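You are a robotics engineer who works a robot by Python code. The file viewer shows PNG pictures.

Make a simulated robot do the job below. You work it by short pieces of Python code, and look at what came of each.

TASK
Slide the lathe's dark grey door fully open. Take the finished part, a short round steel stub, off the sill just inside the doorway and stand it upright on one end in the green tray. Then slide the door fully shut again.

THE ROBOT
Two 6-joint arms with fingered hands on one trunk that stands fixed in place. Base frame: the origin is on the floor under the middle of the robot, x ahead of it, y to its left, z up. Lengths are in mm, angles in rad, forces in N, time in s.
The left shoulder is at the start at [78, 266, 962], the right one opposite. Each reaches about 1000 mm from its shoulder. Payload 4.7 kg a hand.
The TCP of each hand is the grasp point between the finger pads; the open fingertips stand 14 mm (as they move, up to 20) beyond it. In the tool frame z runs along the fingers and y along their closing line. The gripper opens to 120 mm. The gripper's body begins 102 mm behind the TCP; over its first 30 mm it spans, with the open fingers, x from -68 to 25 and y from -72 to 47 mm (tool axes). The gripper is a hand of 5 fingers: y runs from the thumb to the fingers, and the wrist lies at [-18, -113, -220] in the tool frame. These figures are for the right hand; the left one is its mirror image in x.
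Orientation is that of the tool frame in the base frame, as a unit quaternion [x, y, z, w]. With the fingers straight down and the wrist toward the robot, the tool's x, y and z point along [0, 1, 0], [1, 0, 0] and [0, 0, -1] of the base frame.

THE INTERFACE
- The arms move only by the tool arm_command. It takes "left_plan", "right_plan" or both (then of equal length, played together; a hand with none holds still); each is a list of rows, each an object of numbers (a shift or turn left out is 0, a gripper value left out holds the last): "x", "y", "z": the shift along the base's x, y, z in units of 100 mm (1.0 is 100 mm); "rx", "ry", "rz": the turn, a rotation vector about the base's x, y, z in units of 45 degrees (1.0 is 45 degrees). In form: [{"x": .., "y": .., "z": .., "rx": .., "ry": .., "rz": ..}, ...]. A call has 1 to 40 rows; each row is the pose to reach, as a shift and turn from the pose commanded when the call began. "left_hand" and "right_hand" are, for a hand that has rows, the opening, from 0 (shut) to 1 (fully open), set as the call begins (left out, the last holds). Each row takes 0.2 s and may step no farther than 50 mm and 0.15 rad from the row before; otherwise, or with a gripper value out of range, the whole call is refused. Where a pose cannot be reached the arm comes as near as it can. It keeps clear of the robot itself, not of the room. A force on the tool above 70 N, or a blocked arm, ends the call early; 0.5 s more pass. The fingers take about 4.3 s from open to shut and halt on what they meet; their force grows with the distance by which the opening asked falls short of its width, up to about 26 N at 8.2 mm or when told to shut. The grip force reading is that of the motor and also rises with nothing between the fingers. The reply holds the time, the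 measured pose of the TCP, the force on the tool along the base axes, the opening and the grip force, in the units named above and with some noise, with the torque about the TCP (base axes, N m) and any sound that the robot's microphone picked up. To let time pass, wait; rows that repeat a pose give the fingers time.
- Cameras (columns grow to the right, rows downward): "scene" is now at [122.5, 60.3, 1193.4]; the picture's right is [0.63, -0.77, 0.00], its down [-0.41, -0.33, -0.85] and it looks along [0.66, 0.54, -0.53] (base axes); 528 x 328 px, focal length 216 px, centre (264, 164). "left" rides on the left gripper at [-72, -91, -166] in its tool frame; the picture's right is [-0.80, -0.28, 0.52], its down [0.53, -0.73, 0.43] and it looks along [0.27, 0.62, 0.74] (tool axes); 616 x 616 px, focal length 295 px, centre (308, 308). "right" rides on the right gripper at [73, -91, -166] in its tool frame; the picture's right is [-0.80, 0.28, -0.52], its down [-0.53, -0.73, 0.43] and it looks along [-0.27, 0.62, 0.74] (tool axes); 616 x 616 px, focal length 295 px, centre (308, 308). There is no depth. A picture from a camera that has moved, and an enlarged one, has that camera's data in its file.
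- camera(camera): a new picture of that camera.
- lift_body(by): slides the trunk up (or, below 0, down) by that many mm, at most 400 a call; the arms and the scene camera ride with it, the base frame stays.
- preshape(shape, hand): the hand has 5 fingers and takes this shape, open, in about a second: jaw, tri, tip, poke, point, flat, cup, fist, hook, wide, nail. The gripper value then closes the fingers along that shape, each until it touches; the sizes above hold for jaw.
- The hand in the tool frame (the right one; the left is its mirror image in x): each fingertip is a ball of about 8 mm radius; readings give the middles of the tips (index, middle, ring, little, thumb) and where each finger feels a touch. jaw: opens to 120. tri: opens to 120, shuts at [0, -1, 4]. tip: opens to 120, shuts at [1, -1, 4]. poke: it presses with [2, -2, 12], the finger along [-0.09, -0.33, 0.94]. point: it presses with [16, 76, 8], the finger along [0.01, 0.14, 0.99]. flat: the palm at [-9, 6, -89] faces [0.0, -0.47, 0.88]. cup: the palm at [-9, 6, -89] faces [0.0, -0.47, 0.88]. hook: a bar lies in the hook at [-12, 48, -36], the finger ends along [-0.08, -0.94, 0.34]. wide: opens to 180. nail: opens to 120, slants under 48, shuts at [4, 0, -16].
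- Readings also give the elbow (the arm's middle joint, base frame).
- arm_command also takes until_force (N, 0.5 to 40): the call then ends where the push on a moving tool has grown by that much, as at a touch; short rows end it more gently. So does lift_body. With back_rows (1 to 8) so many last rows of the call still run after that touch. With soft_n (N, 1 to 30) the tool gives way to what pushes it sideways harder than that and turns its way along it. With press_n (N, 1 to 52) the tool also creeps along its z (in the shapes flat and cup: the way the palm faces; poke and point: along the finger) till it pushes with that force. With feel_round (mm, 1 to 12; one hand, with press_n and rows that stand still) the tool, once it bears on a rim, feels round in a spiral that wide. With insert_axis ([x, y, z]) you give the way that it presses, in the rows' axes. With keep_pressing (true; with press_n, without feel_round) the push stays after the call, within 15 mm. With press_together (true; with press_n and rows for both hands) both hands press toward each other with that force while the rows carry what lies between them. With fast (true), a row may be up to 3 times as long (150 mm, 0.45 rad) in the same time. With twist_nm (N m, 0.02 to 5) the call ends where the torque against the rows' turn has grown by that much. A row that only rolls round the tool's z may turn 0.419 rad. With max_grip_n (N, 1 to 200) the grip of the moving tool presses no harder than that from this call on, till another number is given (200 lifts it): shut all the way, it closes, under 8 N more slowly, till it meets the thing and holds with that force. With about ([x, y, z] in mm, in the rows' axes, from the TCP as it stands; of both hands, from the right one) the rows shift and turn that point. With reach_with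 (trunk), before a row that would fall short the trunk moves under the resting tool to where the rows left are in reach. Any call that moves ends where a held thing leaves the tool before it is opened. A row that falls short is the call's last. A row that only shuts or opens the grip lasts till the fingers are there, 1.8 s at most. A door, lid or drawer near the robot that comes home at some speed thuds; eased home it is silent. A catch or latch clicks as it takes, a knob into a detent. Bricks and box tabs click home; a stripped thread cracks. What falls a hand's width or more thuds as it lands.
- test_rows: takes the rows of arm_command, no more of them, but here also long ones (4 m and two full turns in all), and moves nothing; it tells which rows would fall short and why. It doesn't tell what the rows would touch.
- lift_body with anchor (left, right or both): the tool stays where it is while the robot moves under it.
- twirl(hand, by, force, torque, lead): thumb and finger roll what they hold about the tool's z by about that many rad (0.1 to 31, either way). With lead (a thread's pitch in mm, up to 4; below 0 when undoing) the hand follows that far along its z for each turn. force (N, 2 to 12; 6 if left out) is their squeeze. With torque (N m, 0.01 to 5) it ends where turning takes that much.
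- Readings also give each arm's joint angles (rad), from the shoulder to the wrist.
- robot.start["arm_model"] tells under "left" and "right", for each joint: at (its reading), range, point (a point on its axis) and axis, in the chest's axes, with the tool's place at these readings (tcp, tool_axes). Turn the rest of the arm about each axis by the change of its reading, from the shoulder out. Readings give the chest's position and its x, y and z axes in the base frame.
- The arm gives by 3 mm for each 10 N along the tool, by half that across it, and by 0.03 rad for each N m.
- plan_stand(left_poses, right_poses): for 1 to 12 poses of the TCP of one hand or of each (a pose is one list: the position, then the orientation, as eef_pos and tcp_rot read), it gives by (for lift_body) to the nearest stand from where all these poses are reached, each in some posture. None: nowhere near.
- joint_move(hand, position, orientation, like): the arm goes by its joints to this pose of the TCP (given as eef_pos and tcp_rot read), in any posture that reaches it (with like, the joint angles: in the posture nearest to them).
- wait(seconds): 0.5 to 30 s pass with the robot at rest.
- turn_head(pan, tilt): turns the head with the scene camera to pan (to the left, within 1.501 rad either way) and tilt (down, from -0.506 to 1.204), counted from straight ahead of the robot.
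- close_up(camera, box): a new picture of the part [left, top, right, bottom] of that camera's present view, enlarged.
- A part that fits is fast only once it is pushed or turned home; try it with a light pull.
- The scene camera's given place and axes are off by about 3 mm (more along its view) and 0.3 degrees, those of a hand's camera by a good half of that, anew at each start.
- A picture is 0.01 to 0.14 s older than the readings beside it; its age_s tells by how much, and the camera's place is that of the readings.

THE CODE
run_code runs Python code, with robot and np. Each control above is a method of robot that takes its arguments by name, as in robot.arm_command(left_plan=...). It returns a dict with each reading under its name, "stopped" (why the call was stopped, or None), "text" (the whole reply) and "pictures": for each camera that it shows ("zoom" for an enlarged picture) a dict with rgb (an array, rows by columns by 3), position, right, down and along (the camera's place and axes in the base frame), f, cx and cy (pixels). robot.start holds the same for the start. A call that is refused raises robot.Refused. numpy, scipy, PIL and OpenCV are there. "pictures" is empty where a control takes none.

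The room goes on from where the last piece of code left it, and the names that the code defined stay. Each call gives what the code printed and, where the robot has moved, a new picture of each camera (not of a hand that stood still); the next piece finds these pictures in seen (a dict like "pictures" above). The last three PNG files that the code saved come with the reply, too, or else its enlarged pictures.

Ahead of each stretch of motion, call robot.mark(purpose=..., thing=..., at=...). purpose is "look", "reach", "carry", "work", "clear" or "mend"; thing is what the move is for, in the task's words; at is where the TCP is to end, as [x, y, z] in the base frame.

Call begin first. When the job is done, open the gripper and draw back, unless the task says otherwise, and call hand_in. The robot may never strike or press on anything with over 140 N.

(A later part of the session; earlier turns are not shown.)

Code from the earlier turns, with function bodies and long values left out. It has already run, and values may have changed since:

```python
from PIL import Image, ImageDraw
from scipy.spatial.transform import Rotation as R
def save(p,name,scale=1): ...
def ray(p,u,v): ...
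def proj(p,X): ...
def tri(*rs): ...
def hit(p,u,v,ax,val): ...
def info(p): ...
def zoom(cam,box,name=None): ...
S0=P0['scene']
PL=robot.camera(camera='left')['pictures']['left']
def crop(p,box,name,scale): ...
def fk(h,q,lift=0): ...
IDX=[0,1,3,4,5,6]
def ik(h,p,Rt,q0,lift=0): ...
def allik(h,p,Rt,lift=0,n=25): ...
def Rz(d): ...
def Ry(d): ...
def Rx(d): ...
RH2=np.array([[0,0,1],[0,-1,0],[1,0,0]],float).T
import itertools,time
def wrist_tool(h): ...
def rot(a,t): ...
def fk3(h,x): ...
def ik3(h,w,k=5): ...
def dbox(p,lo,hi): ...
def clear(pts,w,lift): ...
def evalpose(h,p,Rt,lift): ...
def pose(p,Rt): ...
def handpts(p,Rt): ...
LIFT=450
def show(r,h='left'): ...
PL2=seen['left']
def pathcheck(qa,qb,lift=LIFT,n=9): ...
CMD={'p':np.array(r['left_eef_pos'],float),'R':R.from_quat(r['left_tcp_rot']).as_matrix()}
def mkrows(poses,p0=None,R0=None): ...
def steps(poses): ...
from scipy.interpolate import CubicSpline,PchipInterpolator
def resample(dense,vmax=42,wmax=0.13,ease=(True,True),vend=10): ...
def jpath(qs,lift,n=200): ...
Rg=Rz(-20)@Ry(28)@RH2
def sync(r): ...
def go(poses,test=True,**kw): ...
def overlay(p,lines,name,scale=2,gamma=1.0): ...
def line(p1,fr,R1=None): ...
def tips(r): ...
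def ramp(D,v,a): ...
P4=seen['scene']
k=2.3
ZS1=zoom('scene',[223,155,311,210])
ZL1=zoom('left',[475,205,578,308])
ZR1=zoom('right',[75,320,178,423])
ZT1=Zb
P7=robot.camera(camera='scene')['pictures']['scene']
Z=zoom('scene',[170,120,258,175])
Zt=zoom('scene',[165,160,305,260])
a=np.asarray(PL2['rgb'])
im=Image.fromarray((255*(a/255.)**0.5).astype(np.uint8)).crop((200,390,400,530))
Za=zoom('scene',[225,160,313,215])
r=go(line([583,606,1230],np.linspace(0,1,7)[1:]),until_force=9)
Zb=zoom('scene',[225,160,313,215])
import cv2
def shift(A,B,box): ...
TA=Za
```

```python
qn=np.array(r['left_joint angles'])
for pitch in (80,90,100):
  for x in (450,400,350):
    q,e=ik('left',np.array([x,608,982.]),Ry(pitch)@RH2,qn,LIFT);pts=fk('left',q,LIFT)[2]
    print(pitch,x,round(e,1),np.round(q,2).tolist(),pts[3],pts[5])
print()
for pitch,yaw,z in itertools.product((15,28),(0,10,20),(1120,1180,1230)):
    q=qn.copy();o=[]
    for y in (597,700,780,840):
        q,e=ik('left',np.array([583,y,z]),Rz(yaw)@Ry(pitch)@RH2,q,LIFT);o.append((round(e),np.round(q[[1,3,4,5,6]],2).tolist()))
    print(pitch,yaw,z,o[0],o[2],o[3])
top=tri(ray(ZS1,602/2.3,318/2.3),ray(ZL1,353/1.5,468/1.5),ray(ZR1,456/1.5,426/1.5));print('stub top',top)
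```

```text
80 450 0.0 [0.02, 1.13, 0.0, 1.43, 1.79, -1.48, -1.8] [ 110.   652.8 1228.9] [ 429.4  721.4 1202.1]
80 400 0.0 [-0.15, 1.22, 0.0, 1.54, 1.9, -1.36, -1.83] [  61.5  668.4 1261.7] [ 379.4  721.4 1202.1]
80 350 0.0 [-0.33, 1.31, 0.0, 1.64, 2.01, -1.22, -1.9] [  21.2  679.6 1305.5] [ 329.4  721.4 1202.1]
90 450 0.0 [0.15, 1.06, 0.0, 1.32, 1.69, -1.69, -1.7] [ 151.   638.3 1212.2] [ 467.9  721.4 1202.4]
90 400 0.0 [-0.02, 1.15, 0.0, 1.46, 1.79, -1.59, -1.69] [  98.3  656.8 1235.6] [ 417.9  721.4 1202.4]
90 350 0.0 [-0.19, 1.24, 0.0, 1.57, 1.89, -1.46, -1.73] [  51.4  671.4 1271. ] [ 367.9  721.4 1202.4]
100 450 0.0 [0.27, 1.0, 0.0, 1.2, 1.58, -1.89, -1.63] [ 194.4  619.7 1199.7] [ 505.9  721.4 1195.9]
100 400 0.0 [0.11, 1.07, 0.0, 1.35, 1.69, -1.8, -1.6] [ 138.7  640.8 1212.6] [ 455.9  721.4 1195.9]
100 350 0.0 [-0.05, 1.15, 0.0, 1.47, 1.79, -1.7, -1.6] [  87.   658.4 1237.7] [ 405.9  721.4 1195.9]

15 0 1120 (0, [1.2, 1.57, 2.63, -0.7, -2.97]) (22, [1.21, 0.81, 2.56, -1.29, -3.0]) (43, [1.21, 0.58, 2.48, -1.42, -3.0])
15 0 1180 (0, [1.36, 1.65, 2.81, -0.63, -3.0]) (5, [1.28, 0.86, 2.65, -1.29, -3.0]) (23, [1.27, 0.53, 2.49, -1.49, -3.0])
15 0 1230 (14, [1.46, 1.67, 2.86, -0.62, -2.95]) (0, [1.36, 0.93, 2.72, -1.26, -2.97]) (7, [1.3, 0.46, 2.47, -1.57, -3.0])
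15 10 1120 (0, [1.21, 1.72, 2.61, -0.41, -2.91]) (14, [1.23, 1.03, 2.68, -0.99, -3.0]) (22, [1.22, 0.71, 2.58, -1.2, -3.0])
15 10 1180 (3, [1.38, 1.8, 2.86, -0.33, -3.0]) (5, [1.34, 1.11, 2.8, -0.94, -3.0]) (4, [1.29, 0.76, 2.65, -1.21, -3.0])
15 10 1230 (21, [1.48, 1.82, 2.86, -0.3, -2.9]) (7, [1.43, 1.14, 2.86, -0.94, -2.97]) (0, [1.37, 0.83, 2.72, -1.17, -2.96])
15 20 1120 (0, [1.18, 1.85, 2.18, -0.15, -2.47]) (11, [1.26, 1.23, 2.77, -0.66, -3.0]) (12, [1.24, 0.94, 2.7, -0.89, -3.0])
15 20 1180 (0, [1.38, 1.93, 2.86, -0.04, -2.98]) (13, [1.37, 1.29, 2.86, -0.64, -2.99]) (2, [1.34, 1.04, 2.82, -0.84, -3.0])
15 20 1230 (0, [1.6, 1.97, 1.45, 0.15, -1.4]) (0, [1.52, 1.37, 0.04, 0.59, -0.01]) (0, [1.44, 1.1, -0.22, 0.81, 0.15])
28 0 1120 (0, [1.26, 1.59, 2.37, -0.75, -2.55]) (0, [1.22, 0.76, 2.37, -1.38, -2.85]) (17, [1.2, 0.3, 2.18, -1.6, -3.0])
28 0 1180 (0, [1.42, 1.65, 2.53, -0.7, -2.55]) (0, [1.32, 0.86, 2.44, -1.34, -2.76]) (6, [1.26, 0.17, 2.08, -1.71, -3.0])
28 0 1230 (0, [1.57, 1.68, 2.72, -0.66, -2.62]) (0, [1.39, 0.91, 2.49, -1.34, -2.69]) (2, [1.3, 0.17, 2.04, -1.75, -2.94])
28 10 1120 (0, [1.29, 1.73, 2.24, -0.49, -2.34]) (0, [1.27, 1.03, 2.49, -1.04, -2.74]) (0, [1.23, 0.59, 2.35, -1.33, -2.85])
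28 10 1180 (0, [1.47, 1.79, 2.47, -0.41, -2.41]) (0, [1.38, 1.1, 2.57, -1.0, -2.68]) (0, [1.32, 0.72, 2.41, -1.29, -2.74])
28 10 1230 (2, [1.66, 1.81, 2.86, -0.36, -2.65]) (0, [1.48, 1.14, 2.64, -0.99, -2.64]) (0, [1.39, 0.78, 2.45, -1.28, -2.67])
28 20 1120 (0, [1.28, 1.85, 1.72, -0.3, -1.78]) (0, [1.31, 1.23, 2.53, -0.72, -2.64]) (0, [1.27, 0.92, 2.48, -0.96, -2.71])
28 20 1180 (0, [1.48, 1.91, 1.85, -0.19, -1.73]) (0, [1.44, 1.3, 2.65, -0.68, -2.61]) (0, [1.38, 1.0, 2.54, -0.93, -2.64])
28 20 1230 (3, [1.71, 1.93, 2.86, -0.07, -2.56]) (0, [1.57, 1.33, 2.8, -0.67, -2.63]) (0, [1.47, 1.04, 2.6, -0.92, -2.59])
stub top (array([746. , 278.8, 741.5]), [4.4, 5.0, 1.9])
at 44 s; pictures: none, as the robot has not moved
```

```python
def spline(wps,n=200):
    wps=[(CMD['p'],CMD['R'])]+list(wps) if wps[0] is not None else list(wps[1:])
    P=np.array([w[0] for w in wps],float);R0=wps[0][1]
    V=np.array([R.from_matrix(w[1]@R0.T).as_rotvec() for w in wps])
    u=np.r_[0,np.cumsum(np.linalg.norm(np.diff(P,axis=0),axis=1)+100*np.linalg.norm(np.diff(V,axis=0),axis=1))]
    f=PchipInterpolator(u,np.c_[P,V])
    return [(x[:3],R.from_rotvec(x[3:]).as_matrix()@R0) for x in f(np.linspace(0,u[-1],n))]
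def check(poses,q,lift=None,every=2):
    lift=LIFT if lift is None else lift
    for i,(p,Rt) in enumerate(poses):
        q,e=ik('left',p,Rt,q,lift);pts=fk('left',q,lift)[2];H=handpts(p,Rt)
        if i%every==0 or i==len(poses)-1: print(i,p,round(e),np.round(q[IDX],2).tolist(),'hx',H[:,0].max().round(),'hz',H[:,2].min().round(),'elb',pts[3].round(),'wr',pts[5].round(),np.round(clear([pts[j]-[0,0,lift] for j in(1,3,4)],pts[5],lift)))
    return q
RT=Ry(95)@RH2;GT=np.array([420,607,982.])
p0=np.array([583,598,1230.])
rel=line(p0,[.4,.8,1,1])
path=resample(spline([None,(p0,Rg),([548,608,1228],Rz(-18)@Ry(32)@RH2),([470,610,1150],Rz(-8)@Ry(65)@RH2),([421,607,1040],RT),(GT,RT)]),vmax=34,wmax=0.13)
check(rel+path,qn)
print(steps(rel+path),robot.test_rows(left_plan=mkrows(rel+path))['text'])
robot.mark(purpose='reach',thing="green tray (its end stands in the way of the door's handle)",at=GT.tolist())
r=go(rel+path,left_hand=0.42);show(r);print(tips(r))
```

```text
0 [ 583.   602.8 1230. ] 0 [0.13, 1.37, 1.35, 2.49, -1.29, -2.63] hx 651.0 hz 1199.0 elb [ 132.  684. 1331.] wr [ 447.  773. 1349.] [334. 203. 407.]
2 [ 583.  598. 1230.] 0 [0.12, 1.37, 1.37, 2.49, -1.28, -2.62] hx 651.0 hz 1199.0 elb [ 131.  684. 1332.] wr [ 447.  768. 1349.] [335. 203. 408.]
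4 [ 572.3  601.6 1229.8] 0 [0.08, 1.4, 1.39, 2.53, -1.25, -2.63] hx 640.0 hz 1199.0 elb [ 119.  688. 1344.] wr [ 436.  770. 1352.] [346. 214. 410.]
6 [ 524.3  608.9 1218.6] 0 [-0.15, 1.58, 1.51, 2.66, -1.13, -2.61] hx 596.0 hz 1188.0 elb [  82.  695. 1414.] wr [ 399.  762. 1369.] [372. 251. 414.]
8 [ 492.9  609.8 1185. ] 0 [-0.18, 1.61, 1.57, 2.51, -1.13, -2.34] hx 569.0 hz 1158.0 elb [  79.  695. 1426.] wr [ 398.  745. 1371.] [374. 252. 414.]
10 [ 466.8  610.  1145.1] 0 [-0.09, 1.51, 1.58, 2.25, -1.28, -2.0] hx 544.0 hz 1122.0 elb [  87.  694. 1384.] wr [ 412.  732. 1355.] [358. 238. 414.]
12 [ 443.1  608.8 1109.1] 0 [0.02, 1.38, 1.54, 2.04, -1.51, -1.72] hx 517.0 hz 1091.0 elb [ 108.  686. 1330.] wr [ 434.  724. 1329.] [328. 216. 409.]
14 [ 422.7  607.1 1056.8] 0 [0.11, 1.21, 1.45, 1.85, -1.73, -1.55] hx 498.0 hz 1039.0 elb [ 134.  665. 1266.] wr [ 457.  721. 1275.] [264. 193. 396.]
16 [ 420.2  607.  1004.5] 0 [0.11, 1.12, 1.39, 1.74, -1.74, -1.61] hx 497.0 hz 986.0 elb [ 137.  649. 1229.] wr [ 457.  720. 1222.] [220. 193. 387.]
18 [420. 607. 982.] 0 [0.11, 1.08, 1.36, 1.7, -1.74, -1.64] hx 496.0 hz 963.0 elb [ 139.  642. 1214.] wr [ 457.  720. 1200.] [202. 193. 382.]
(np.float64(32.30370025837312), 0.12890210939911234) every row is in reach
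left fingertips at the last pose, as now bent (base frame): [[412.0, 585.0, 977.0], [432.0, 588.0, 975.0], [453.0, 590.0, 979.0], [473.0, 588.0, 992.0], [419.0, 626.0, 979.0]]
stopped None t 48.5
  eef_pos [421.1, 608.4, 981.3]
  tcp_rot [0.999, -0.002, -0.045, 0.002]
  contact_force [-0.4, 0.3, 0.1]
  ft_torque [0.01, -0.02, -0.01]
  grip_width 50.3
  gripper_force 0.0
  joint angles [0.105, 1.086, 0.0, 1.372, 1.714, -1.733, -1.632]
  elbow [137.8, 641.2, 1213.3]
 * left joints allow a turn about the tool's z of [0.349, -2.967]
  chest [4.5, 4.4, 1410.6]
[[414.1 574.2 978.3]
 [432.9 573.9 974.9]
 [453.9 573.  977.8]
 [472.5 572.1 990.2]
 [421.1 642.5 978.2]]
at 49 s; pictures: scene, left
```

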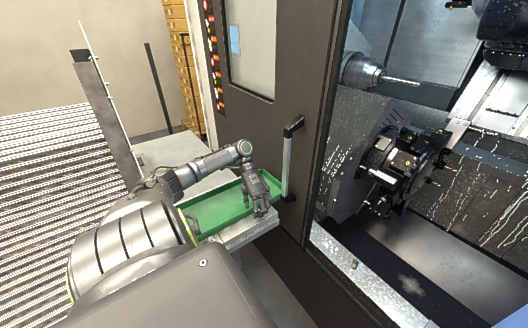

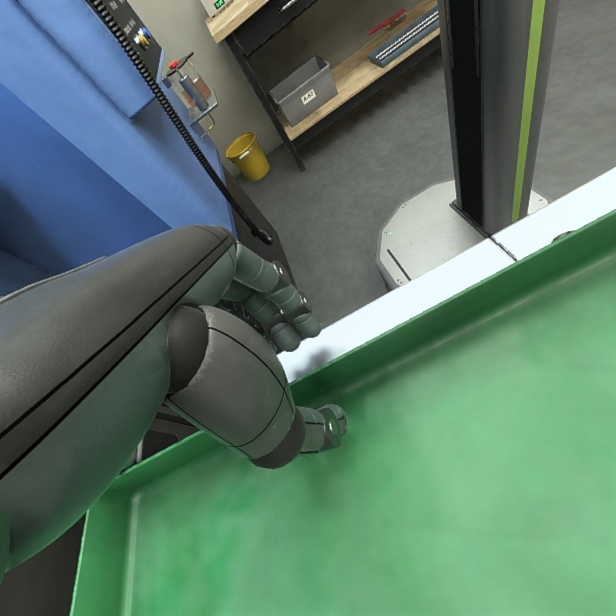

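```python
LT0=seen['left']
for uv in [(300,379),(450,298),(614,210)]: print('near rim',hit(LT0,*uv,2,996.5))
for uv in [(86,520),(72,612)]: print('far rim',hit(LT0,*uv,2,996.5))
LZ0=zoom('left',[40,400,256,616]);overlay(LZ0,[([[573,607,953],[573,607,990],[573,580,990]],'red')],'z1.png',1.6,0.6)
TC=zoom('scene',[225,160,313,215]);save(TC,'z2.png',2.3)
```

```text
near rim [425.5 617.4 996.5]
near rim [326.3 616.7 996.5]
near rim [239.2 616.3 996.5]
far rim [609.9 636.3 996.5]
far rim [609.1 683.5 996.5]
at 49 s; pictures: z1.png, z2.png
```

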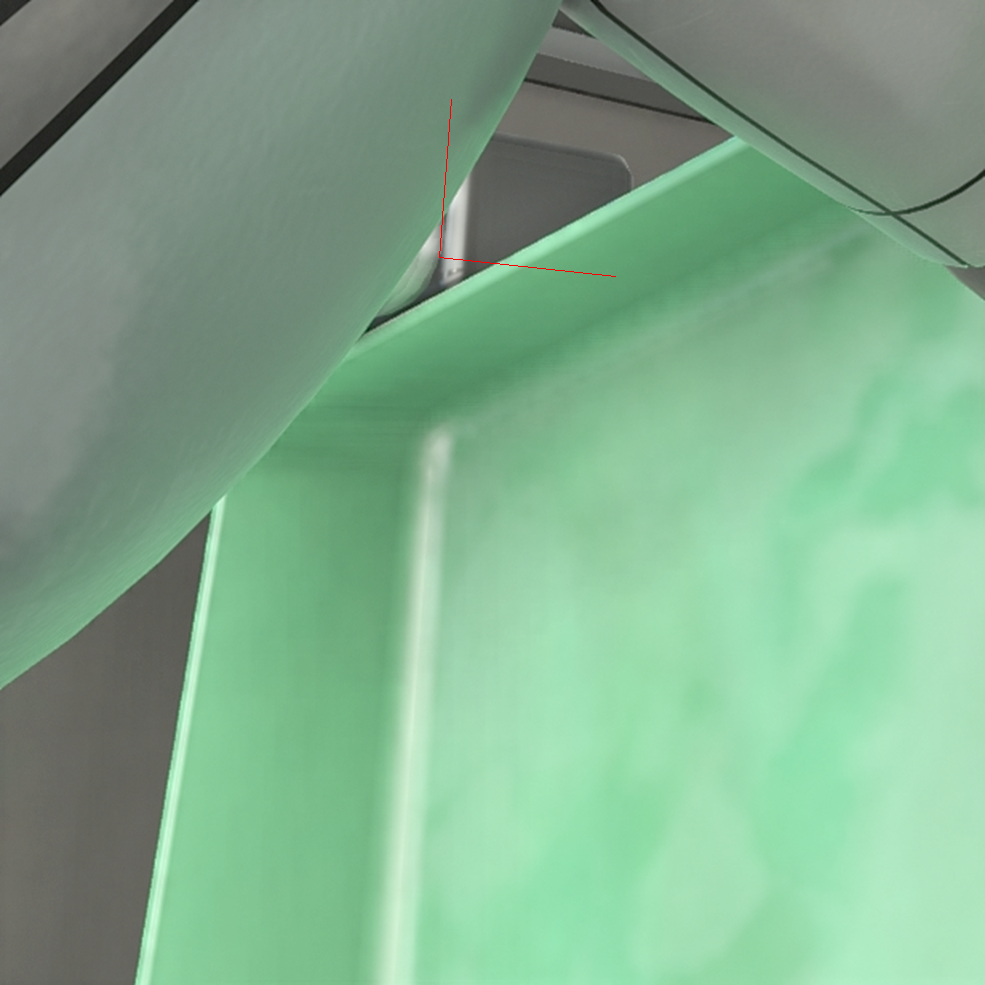

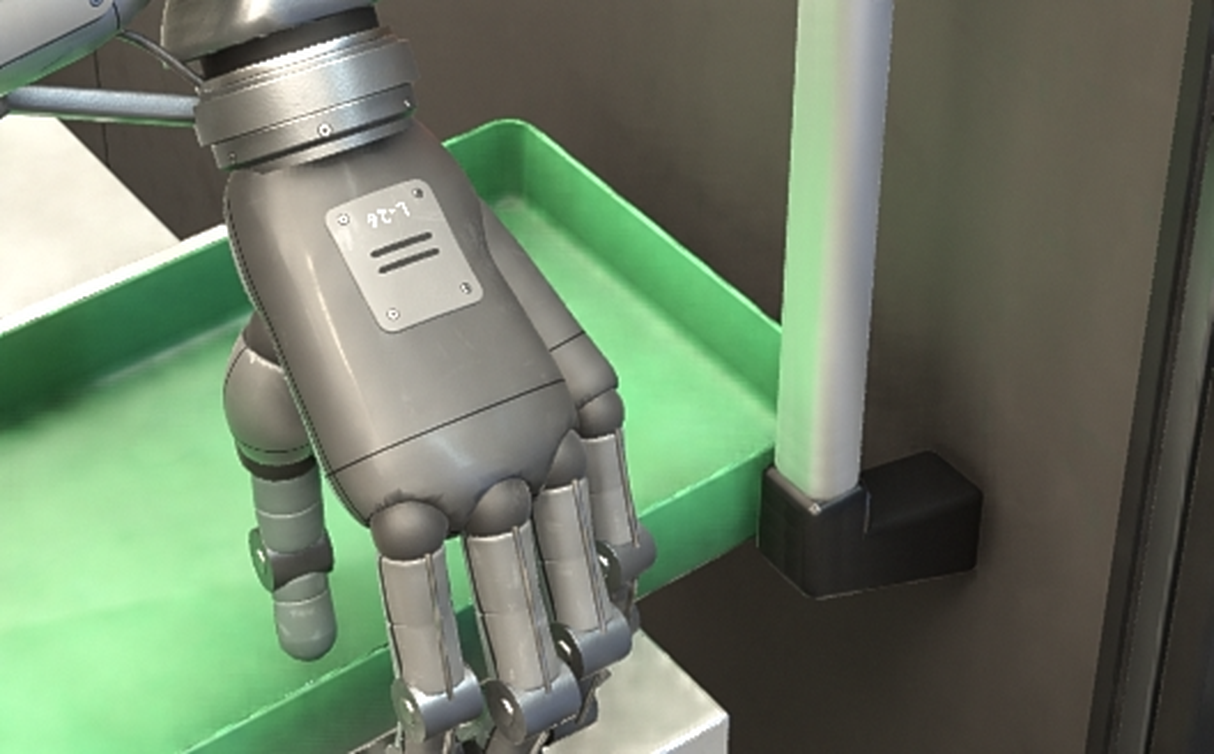

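```python
print('foot bottom right',hit(LZ0,632/1.6,158/1.6,0,573),'top edge',hit(LZ0,443/1.6,250/1.6,0,575))
for z in (996.5,993,990):
    print(z,'near',hit(LZ0,500/1.6,263/1.6,2,z),hit(LT0,300,379,2,z),'far',hit(LZ0,213/1.6,505/1.6,2,z),hit(LZ0,136/1.6,980/1.6,2,z),'| scene',hit(TC,300/k,690/k,2,z),hit(TC,700/k,262/k,2,z))
print([proj(TC,t)*k for t in tips(r)])
```

```text
foot bottom right [573.  584.2 949. ] top edge [575.  604.7 987.8]
996.5 near [551.2 616.6 996.5] [425.5 617.4 996.5] far [610.8 630.4 996.5] [610.7 684.4 996.5] | scene [402.3 611.7 996.5] [620.3 701.1 996.5]
993 near [555.3 614.7 993. ] [426.9 615.5 993. ] far [616.3 628.8 993. ] [616.2 684.  993. ] | scene [403.9 614.6 993. ] [623.1 704.5 993. ]
990 near [558.9 613.1 990. ] [428. 614. 990.] far [621.  627.4 990. ] [621.  683.7 990. ] | scene [405.3 617.1 990. ] [625.5 707.4 990. ]
[array([406.5, 795.5]), array([461.4, 774.8]), array([521.8, 738.5]), array([574.8, 683.4]), array([302.1, 644.5])]
at 49 s; pictures: none, as the robot has not moved
```

```python
GT=np.array([420,613.5,980.5])
r=go(line(GT,[.5,1]+[1]*9),left_hand=0.0);show(r);print(tips(r))
TD=zoom('scene',[225,160,313,215]);save(TD,'z2.png',2.3)
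LZ1=zoom('left',[40,400,256,616]);overlay(LZ1,[],'z1.png',1.6,0.6)
```

```text
stopped None t 51.3
  eef_pos [420.6, 612.4, 980.9]
  tcp_rot [0.999, -0.003, -0.045, 0.001]
  contact_force [1.8, -2.3, -0.4]
  ft_torque [-0.05, 0.05, -0.07]
  grip_width 0.0
  gripper_force 25.6
  joint angles [0.108, 1.086, 0.0, 1.353, 1.71, -1.74, -1.651]
  elbow [135.0, 642.9, 1215.7]
 * left_mean force [0.2, -1.04, 0.28]
 * left_touch [[-7.9, -0.6, 5.0], [12.8, -0.3, 3.4], [32.7, -1.2, -0.5], [51.1, -1.9, -14.2], [-0.3, -3.8, 4.3]]
 * right_mean force [0.06, -0.04, 0.06]
 * left joints allow a turn about the tool's z of [0.349, -2.967]
  chest [4.3, 3.9, 1410.6]
[[411.7 608.9 977.1]
 [432.9 608.4 975.5]
 [453.2 607.  978. ]
 [473.2 608.2 991.3]
 [419.6 622.5 977. ]]
at 51 s; pictures: scene, left, z2.png, z1.png
```

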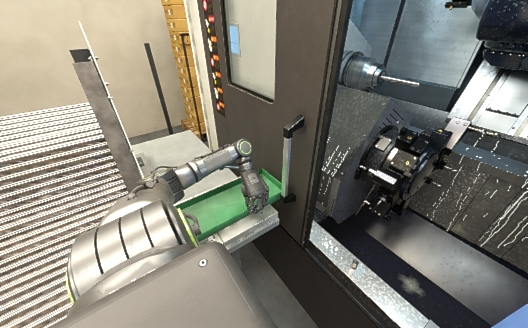

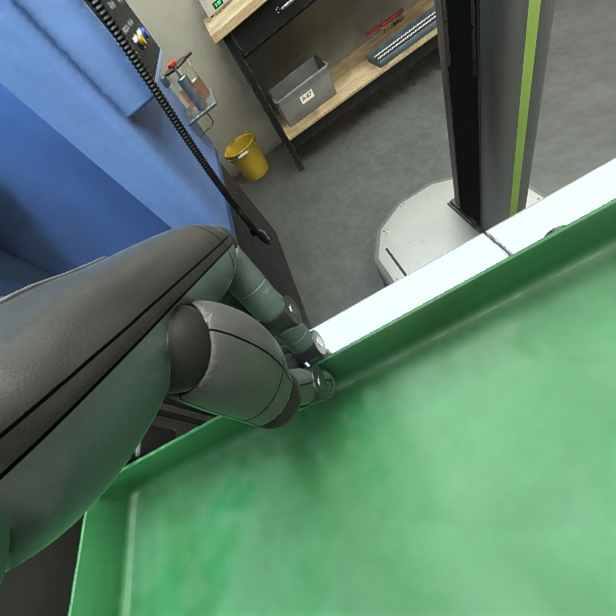

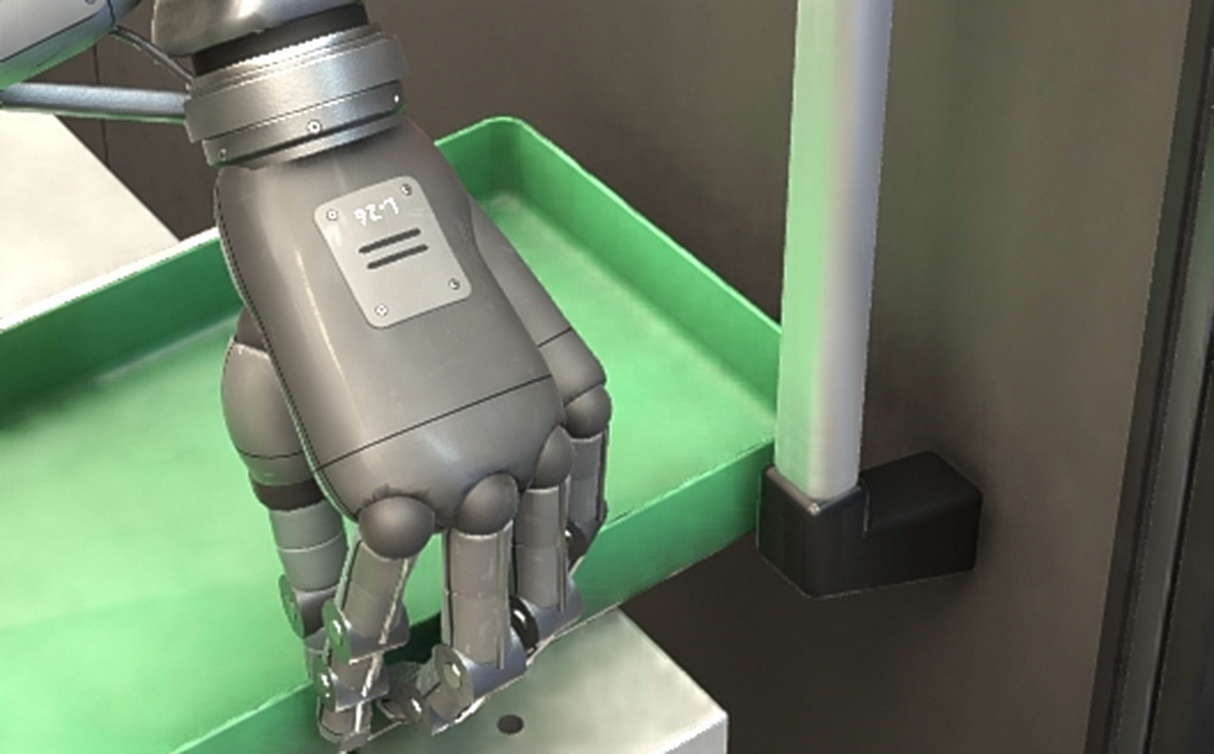

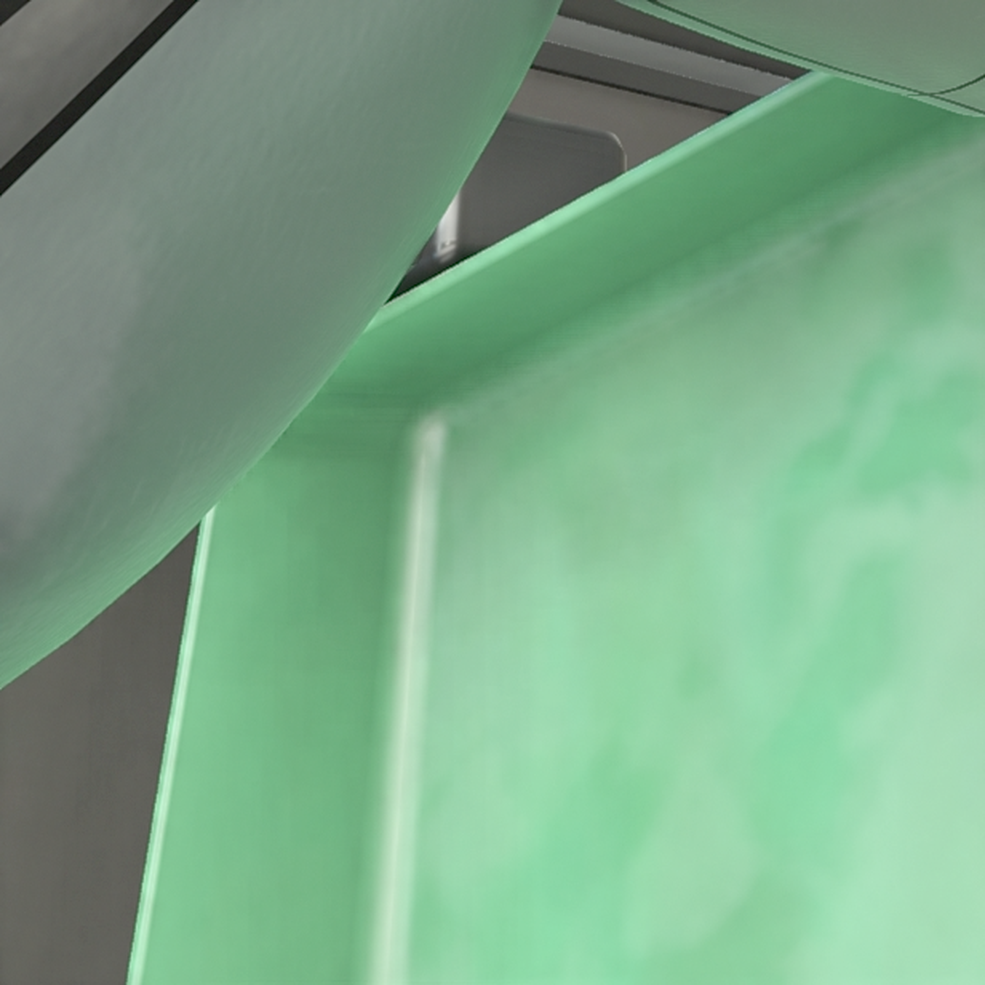

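```python
for uv in [(90,685),(100,705),(50,720),(0,680),(130,880),(235,862),(30,530)]: print(uv,hit(S0,uv[0]/5,uv[1]/5,2,953))
crop(S0,(0,90,100,200),'z1.png',10)
```

```text
(90, 685) [117.2 894.3 953. ]
(100, 705) [116.5 857.  953. ]
(50, 720) [ 97.9 852.7 953. ]
(0, 680) [ 87.9 940.1 953. ]
(130, 880) [ 97.7 634.5 953. ]
(235, 862) [126.3 619.2 953. ]
(30, 530) [ 133.7 1307.   953. ]
at 51 s; pictures: z1.png
```

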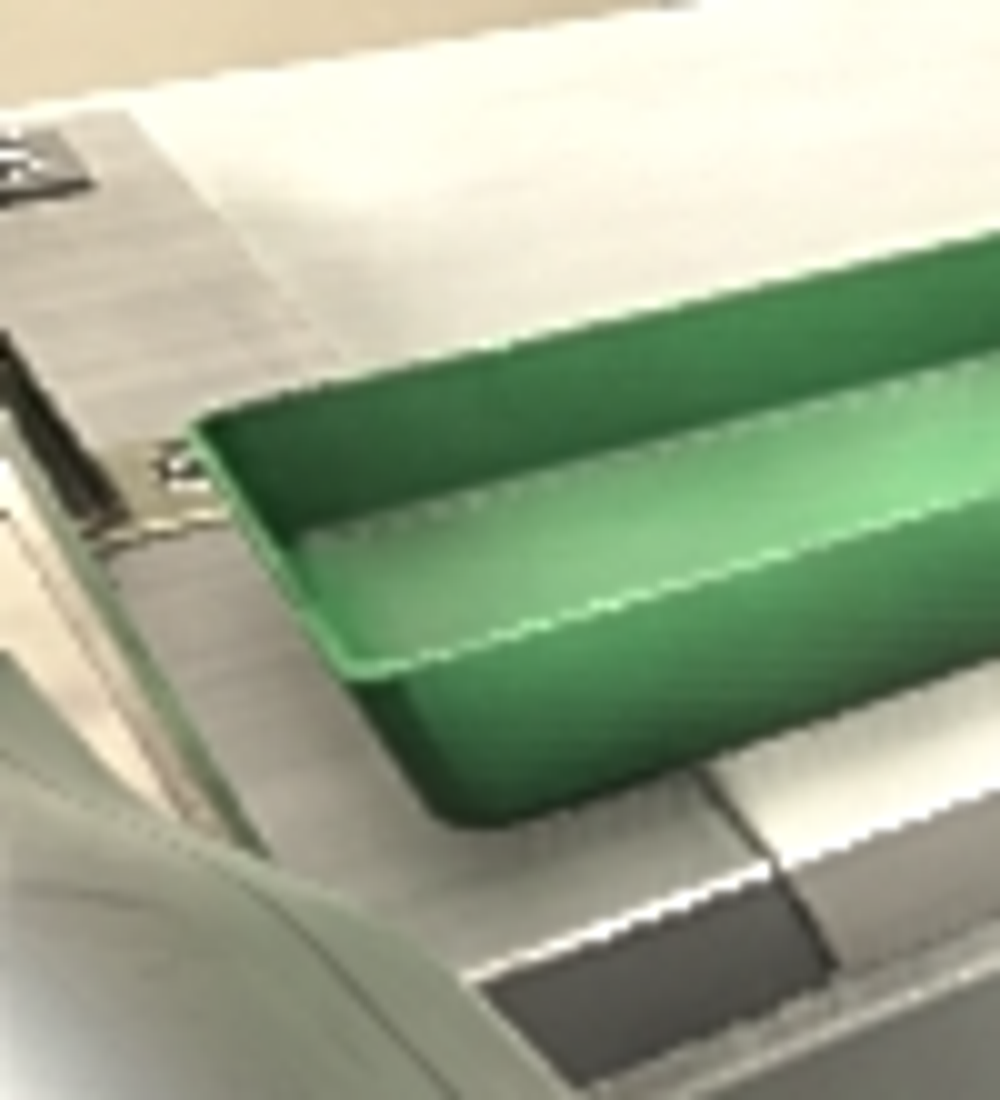

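```python
P8=seen['scene']
print([proj(P8,X) for X in ([97,620,953],[97,850,953],[97,1000,953],[97,1300,953],[97,1500,953])])
Z=zoom('scene',[60,100,220,220]);save(Z,'z1.png',2.4)
Z8=zoom('scene',[105,140,193,195]);save(Z8,'z2.png',2.4)
save(P8,'z3.png',2.5)
```

```text
[array([170.7, 255.8]), array([154.6, 214.7]), array([146.7, 194.7]), array([135. , 164.8]), array([129.1, 149.8])]
at 51 s; pictures: z1.png, z2.png, z3.png
```

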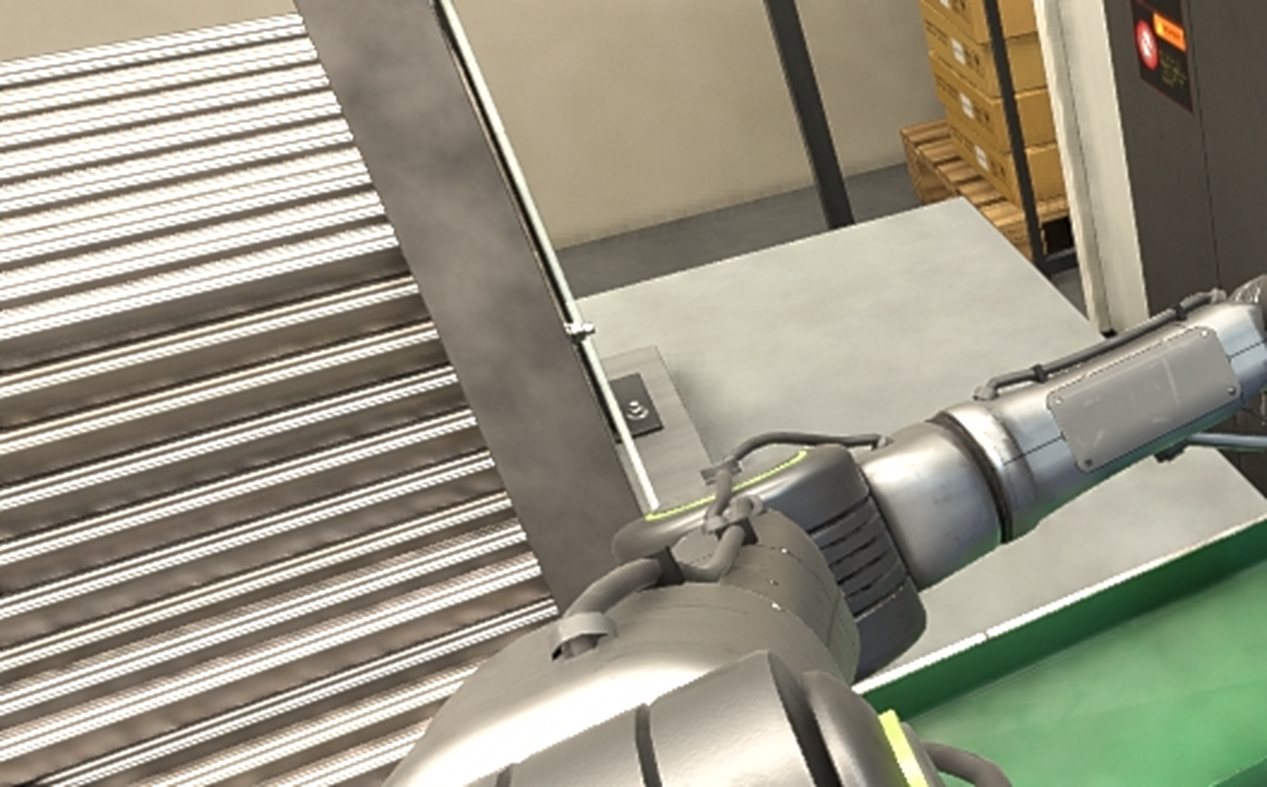

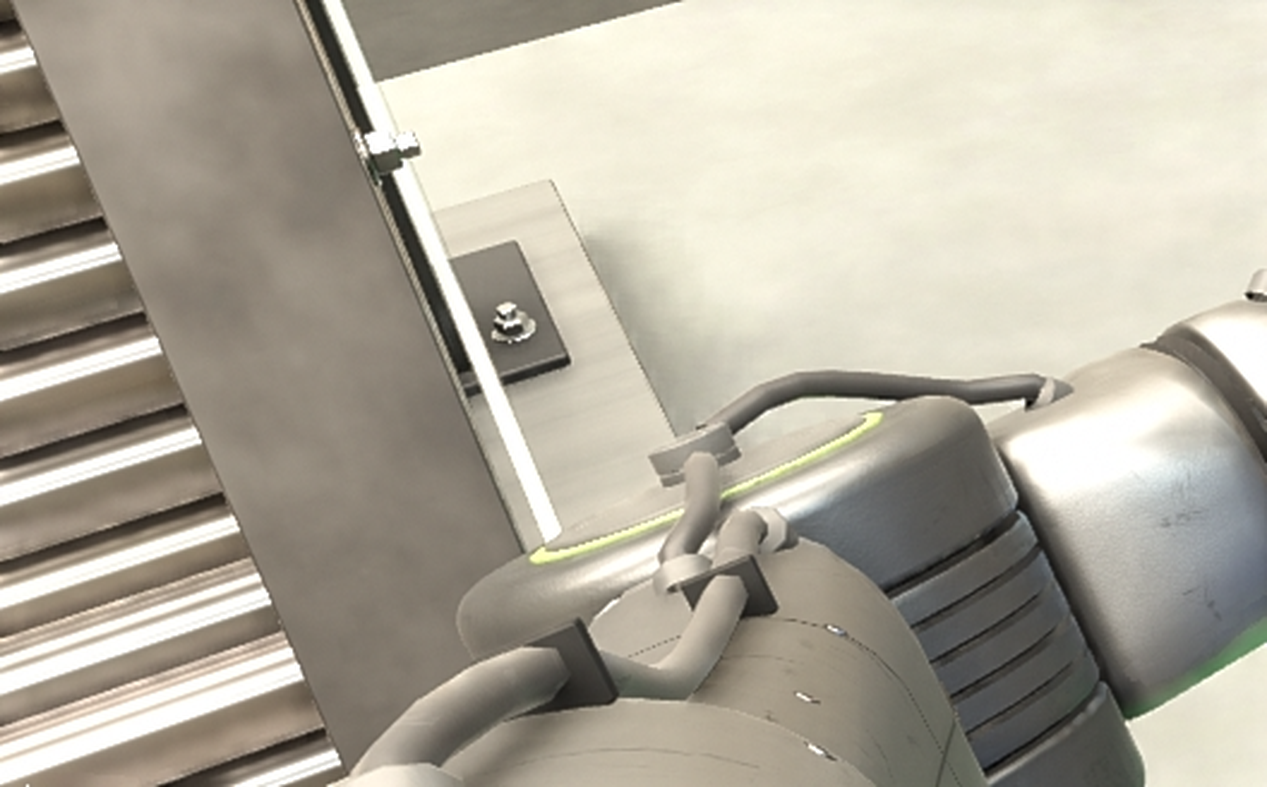

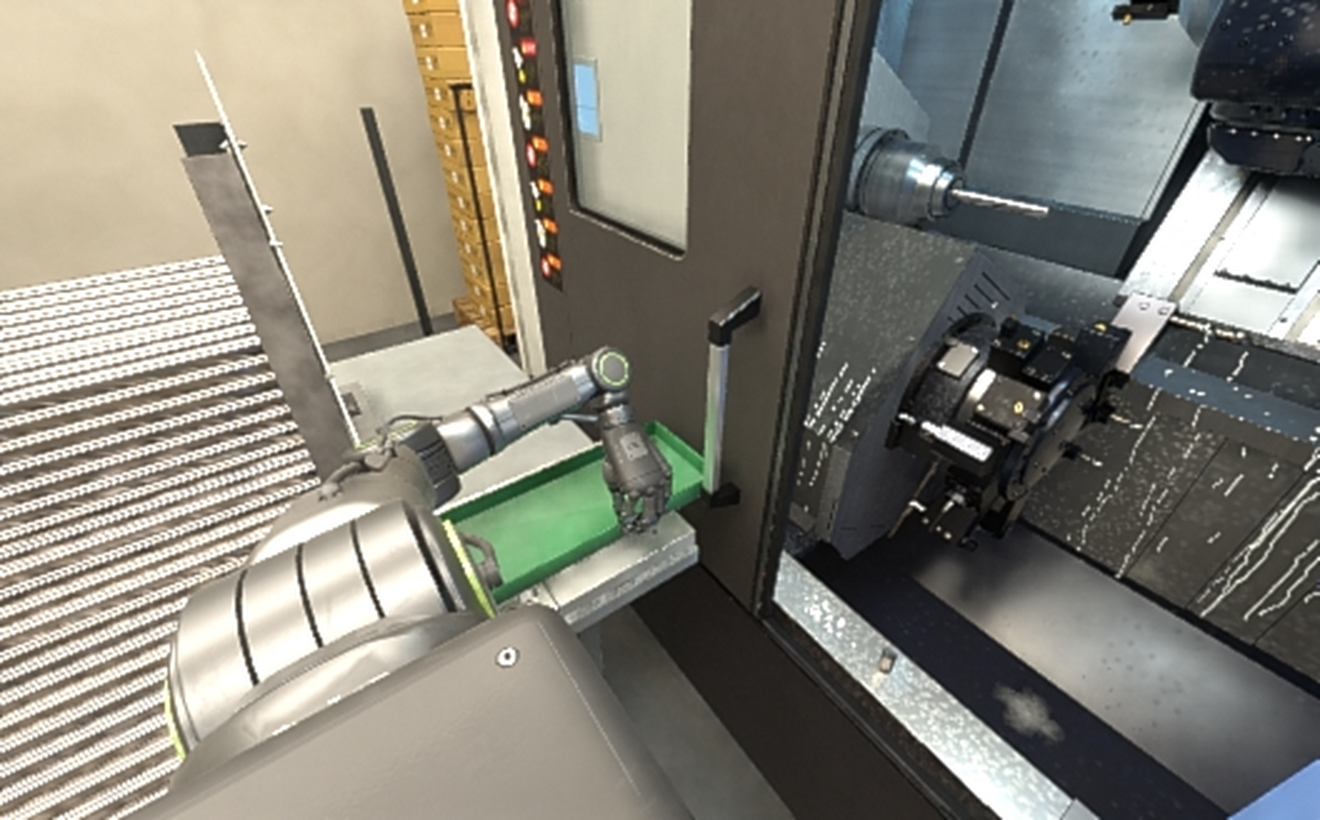

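```python
crop(P4,(30,0,200,110),'z1.png',7)
for uv in [(90,30),(120,30),(155,40)]: print(hit(P4,*uv,0,700))
print('white top far corner',tri(ray(PL2,738/2,888/2),ray(TA,220/k,225/k)))
print('grey far corner',tri(ray(PL2,381/2,1061/2),ray(Z,965/2.4,197/2.4),ray(S0,495/5,430/5)))
print('bolt',tri(ray(Z8,513/2.4,328/2.4),ray(S0,2,90+16.5)))
print('plate corner',tri(ray(Z8,551/2.4,181/2.4),ray(S0,12.5,90+11)))
for uv in [(197,52),(225,150),(183,160),(325,480),(357,445)]: print('post',hit(P8,uv[0]/2.5,uv[1]/2.5,1,860))
print('end post',tri(ray(PL2,200+160/6,390+557/6),ray(P7,170+588/2.3/6,120+412/2.3/6)))
```

```text
[ 700.   962.5 1346.2]
[ 700.   804.1 1365. ]
[ 700.   659.7 1352.9]
white top far corner (array([521.3, 861.5, 956.6]), [0.0, 0.0])
grey far corner (array([ 523.5, 1614. ,  920.9]), [1.3, 3.0, 1.9])
bolt (array([ 124.7, 1297.3,  955.4]), [1.2, 1.2])
plate corner (array([ 161. , 1429.5,  944.3]), [0.7, 0.7])
post [ 106.4  860.  1627.8]
post [  96.3  860.  1540.8]
post [  57.7  860.  1534.9]
post [  51.4  860.  1096. ]
post [ 107.4  860.  1136.6]
end post (array([ 688.4, 1659.9,  672. ]), [1.6, 1.6])
at 51 s; pictures: z1.png
```

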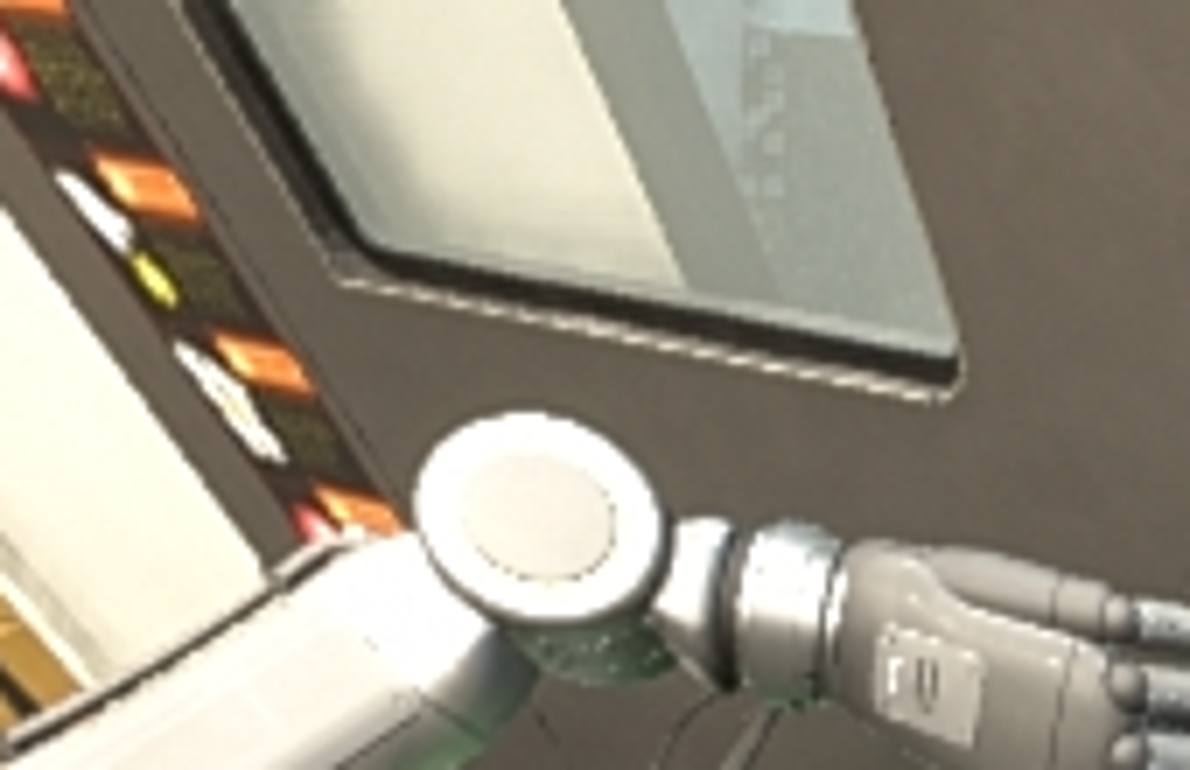

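```python
ZA=zoom('scene',[40,15,170,110]);save(ZA,'z1.png',2.4)
ZB=zoom('scene',[60,45,148,100]);save(ZB,'z2.png',2.4)
a=np.asarray(S0['rgb'])[112:182,0:45]
Image.fromarray(a).resize((45*16,70*16),Image.NEAREST).save('z3.png')
print(info(ZB))
```

```text
{'position': [106.0, 76.6, 1639.2], 'right': [0.8137, -0.5813, -0.0006], 'down': [-0.33, -0.461, -0.8238], 'along': [0.4786, 0.6705, -0.5669], 'f': 1291.0, 'cx': 1218.2, 'cy': 709.7, 'age_s': 0.126, 'rgb': (328, 528, 3)}
at 51 s; pictures: z1.png, z2.png, z3.png
```

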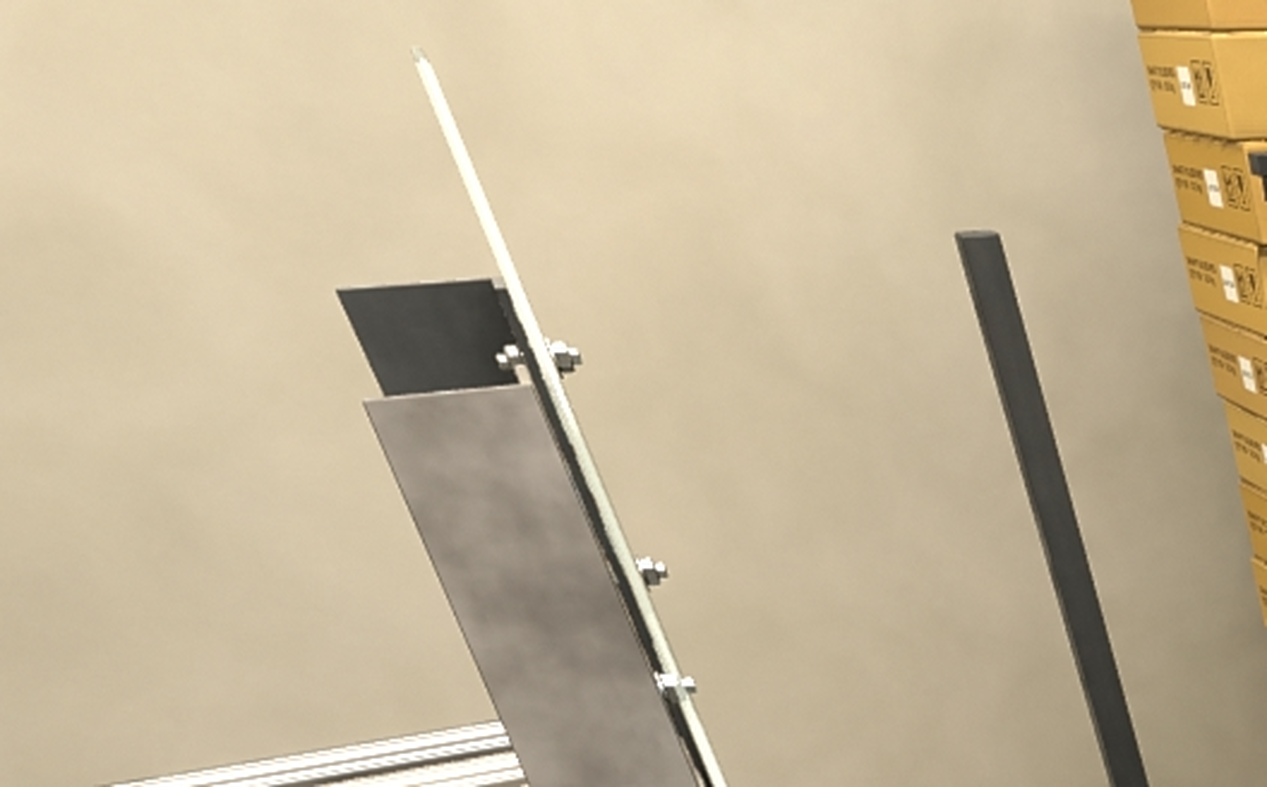

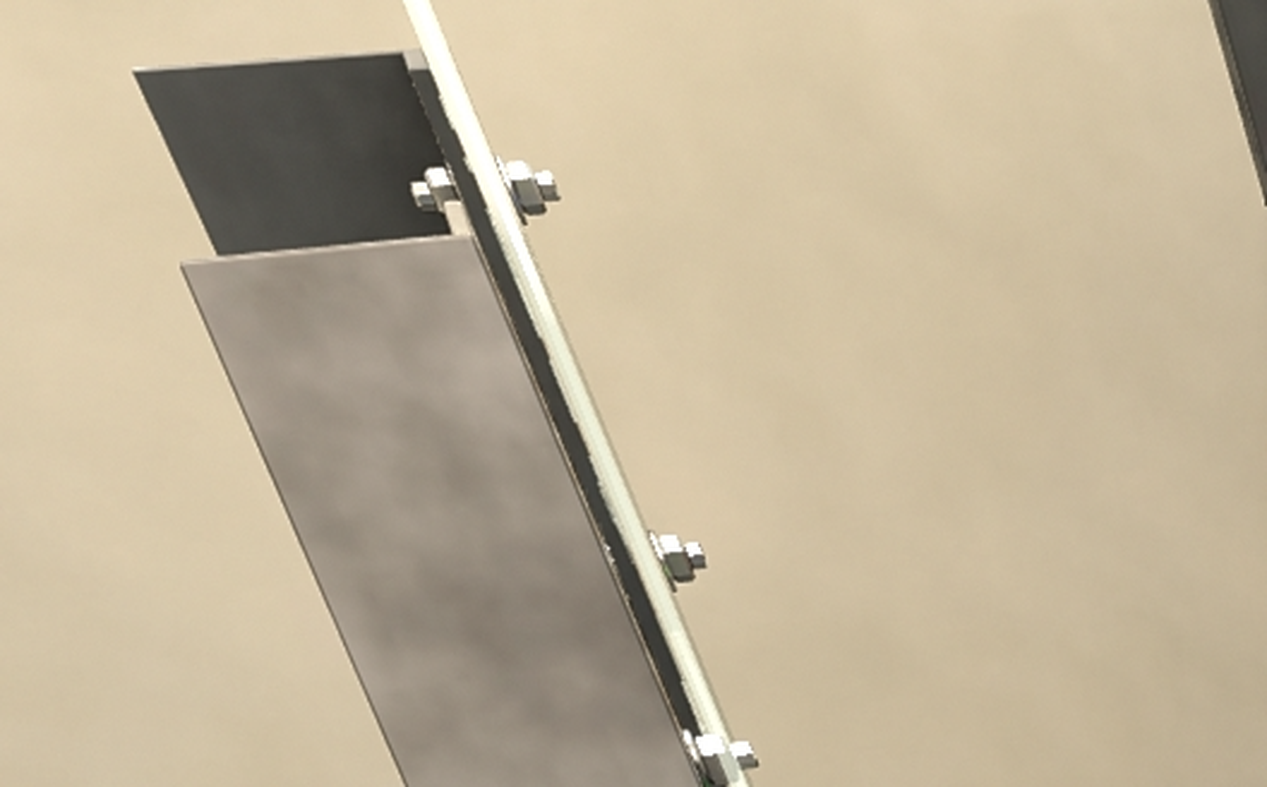

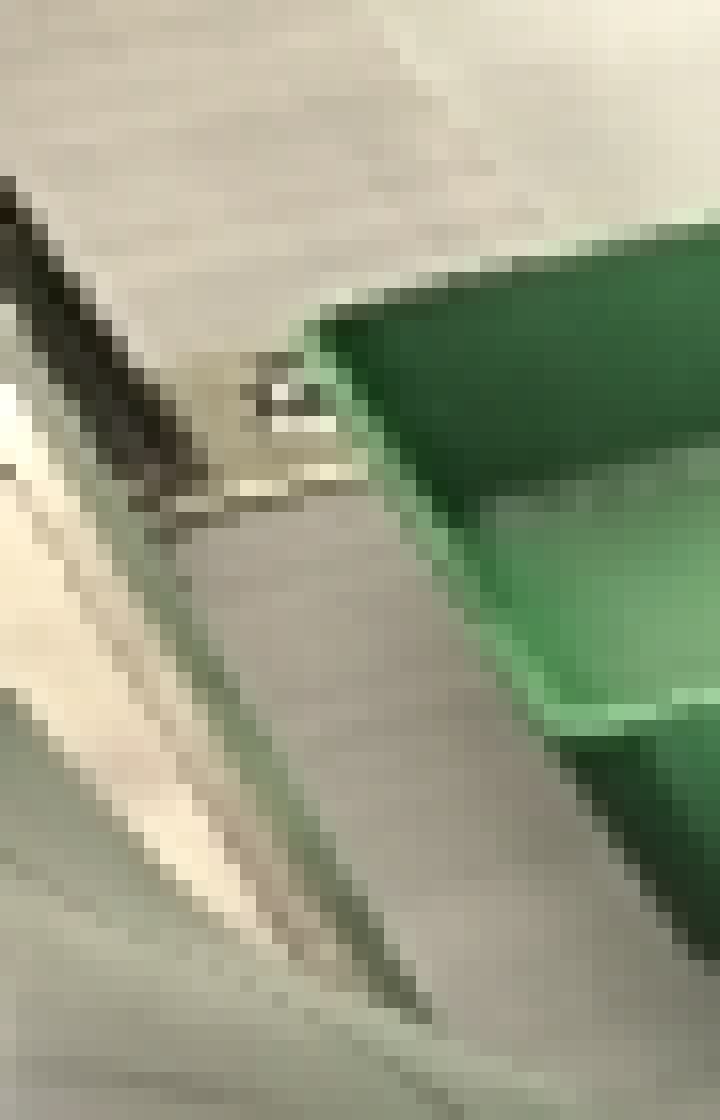

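```python
C0=np.array([369,714.5,GT[2]]);off=GT-C0
def traypose(th):
    c=C0+[np.interp(th,[0,15,28,50],[0,2,2,-11]),70*th/50,0]
    return c+Rz(th)@off,Rz(th)@RT
qn=np.array(r['left_joint angles'])
allp=[traypose(t) for t in np.linspace(0,50,21)[1:]]
check(allp,qn,every=4);print(robot.test_rows(left_plan=mkrows(allp))['text'])
robot.mark(purpose='carry',thing="green tray (out of the way of the door's handle)",at=allp[-1][0].tolist())
r=go([traypose(t) for t in np.linspace(0,14,9)[1:]],until_force=12);show(r)
def trayline(c,th,z=993):
    return [np.array([c[0],c[1],z])+Rz(th)@np.array([a*247.5,b*99,0]) for a,b in((1,1),(1,-1),(-1,-1),(-1,1),(1,1))]
Zt=zoom('scene',[165,150,305,250]);overlay(Zt,[(trayline([371,734],14),'red')],'z1.png',2.3)
```

```text
0 [424.7 619.3 980.5] 0 [0.12, 1.08, 1.3, 1.7, -1.73, -1.65] hx 505.0 hz 962.0 elb [ 143.  642. 1217.] wr [ 457.  734. 1198.] [201. 193. 382.]
4 [442.3 644.4 980.5] 0 [0.15, 1.1, 1.2, 1.72, -1.65, -1.59] hx 536.0 hz 962.0 elb [ 149.  645. 1224.] wr [ 454.  763. 1198.] [201. 196. 384.]
8 [456.8 672.2 980.5] 0 [0.17, 1.11, 1.1, 1.74, -1.58, -1.53] hx 560.0 hz 962.0 elb [ 155.  647. 1231.] wr [ 448.  791. 1198.] [201. 202. 385.]
12 [465.6 702.2 980.5] 0 [0.18, 1.13, 1.01, 1.76, -1.51, -1.47] hx 576.0 hz 962.0 elb [ 157.  650. 1239.] wr [ 436.  818. 1198.] [203. 214. 387.]
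16 [468.3 734.  980.5] 0 [0.17, 1.15, 0.93, 1.79, -1.43, -1.41] hx 583.0 hz 962.0 elb [ 155.  654. 1247.] wr [ 419.  843. 1198.] [207. 231. 389.]
19 [468.2 758.6 980.5] 0 [0.17, 1.16, 0.87, 1.81, -1.37, -1.37] hx 583.0 hz 962.0 elb [ 154.  657. 1252.] wr [ 405.  860. 1198.] [212. 245. 391.]
every row is in reach
left fingertips at the last pose, as now bent (base frame): [[466.0, 750.0, 977.0], [480.0, 765.0, 976.0], [493.0, 781.0, 978.0], [505.0, 796.0, 991.0], [460.0, 765.0, 977.0]]
stopped None t 54.4
  eef_pos [444.9, 649.1, 981.3]
  tcp_rot [0.992, 0.115, -0.045, 0.006]
  contact_force [0.1, -0.1, -1.1]
  ft_torque [0.09, -0.05, -0.31]
  grip_width 0.0
  gripper_force 25.8
  joint angles [0.143, 1.108, 0.0, 1.204, 1.737, -1.649, -1.58]
  elbow [146.9, 644.7, 1225.5]
 * left_touch [[-8.3, -1.5, 5.2], [12.8, -0.7, 3.9], [33.2, -0.2, 0.5], [51.0, 0.5, -13.6], [0.3, -4.6, 3.6]]
 * left joints allow a turn about the tool's z of [0.524, -2.793]
  chest [4.7, 4.6, 1410.6]
at 54 s; pictures: scene, left, z1.png
```

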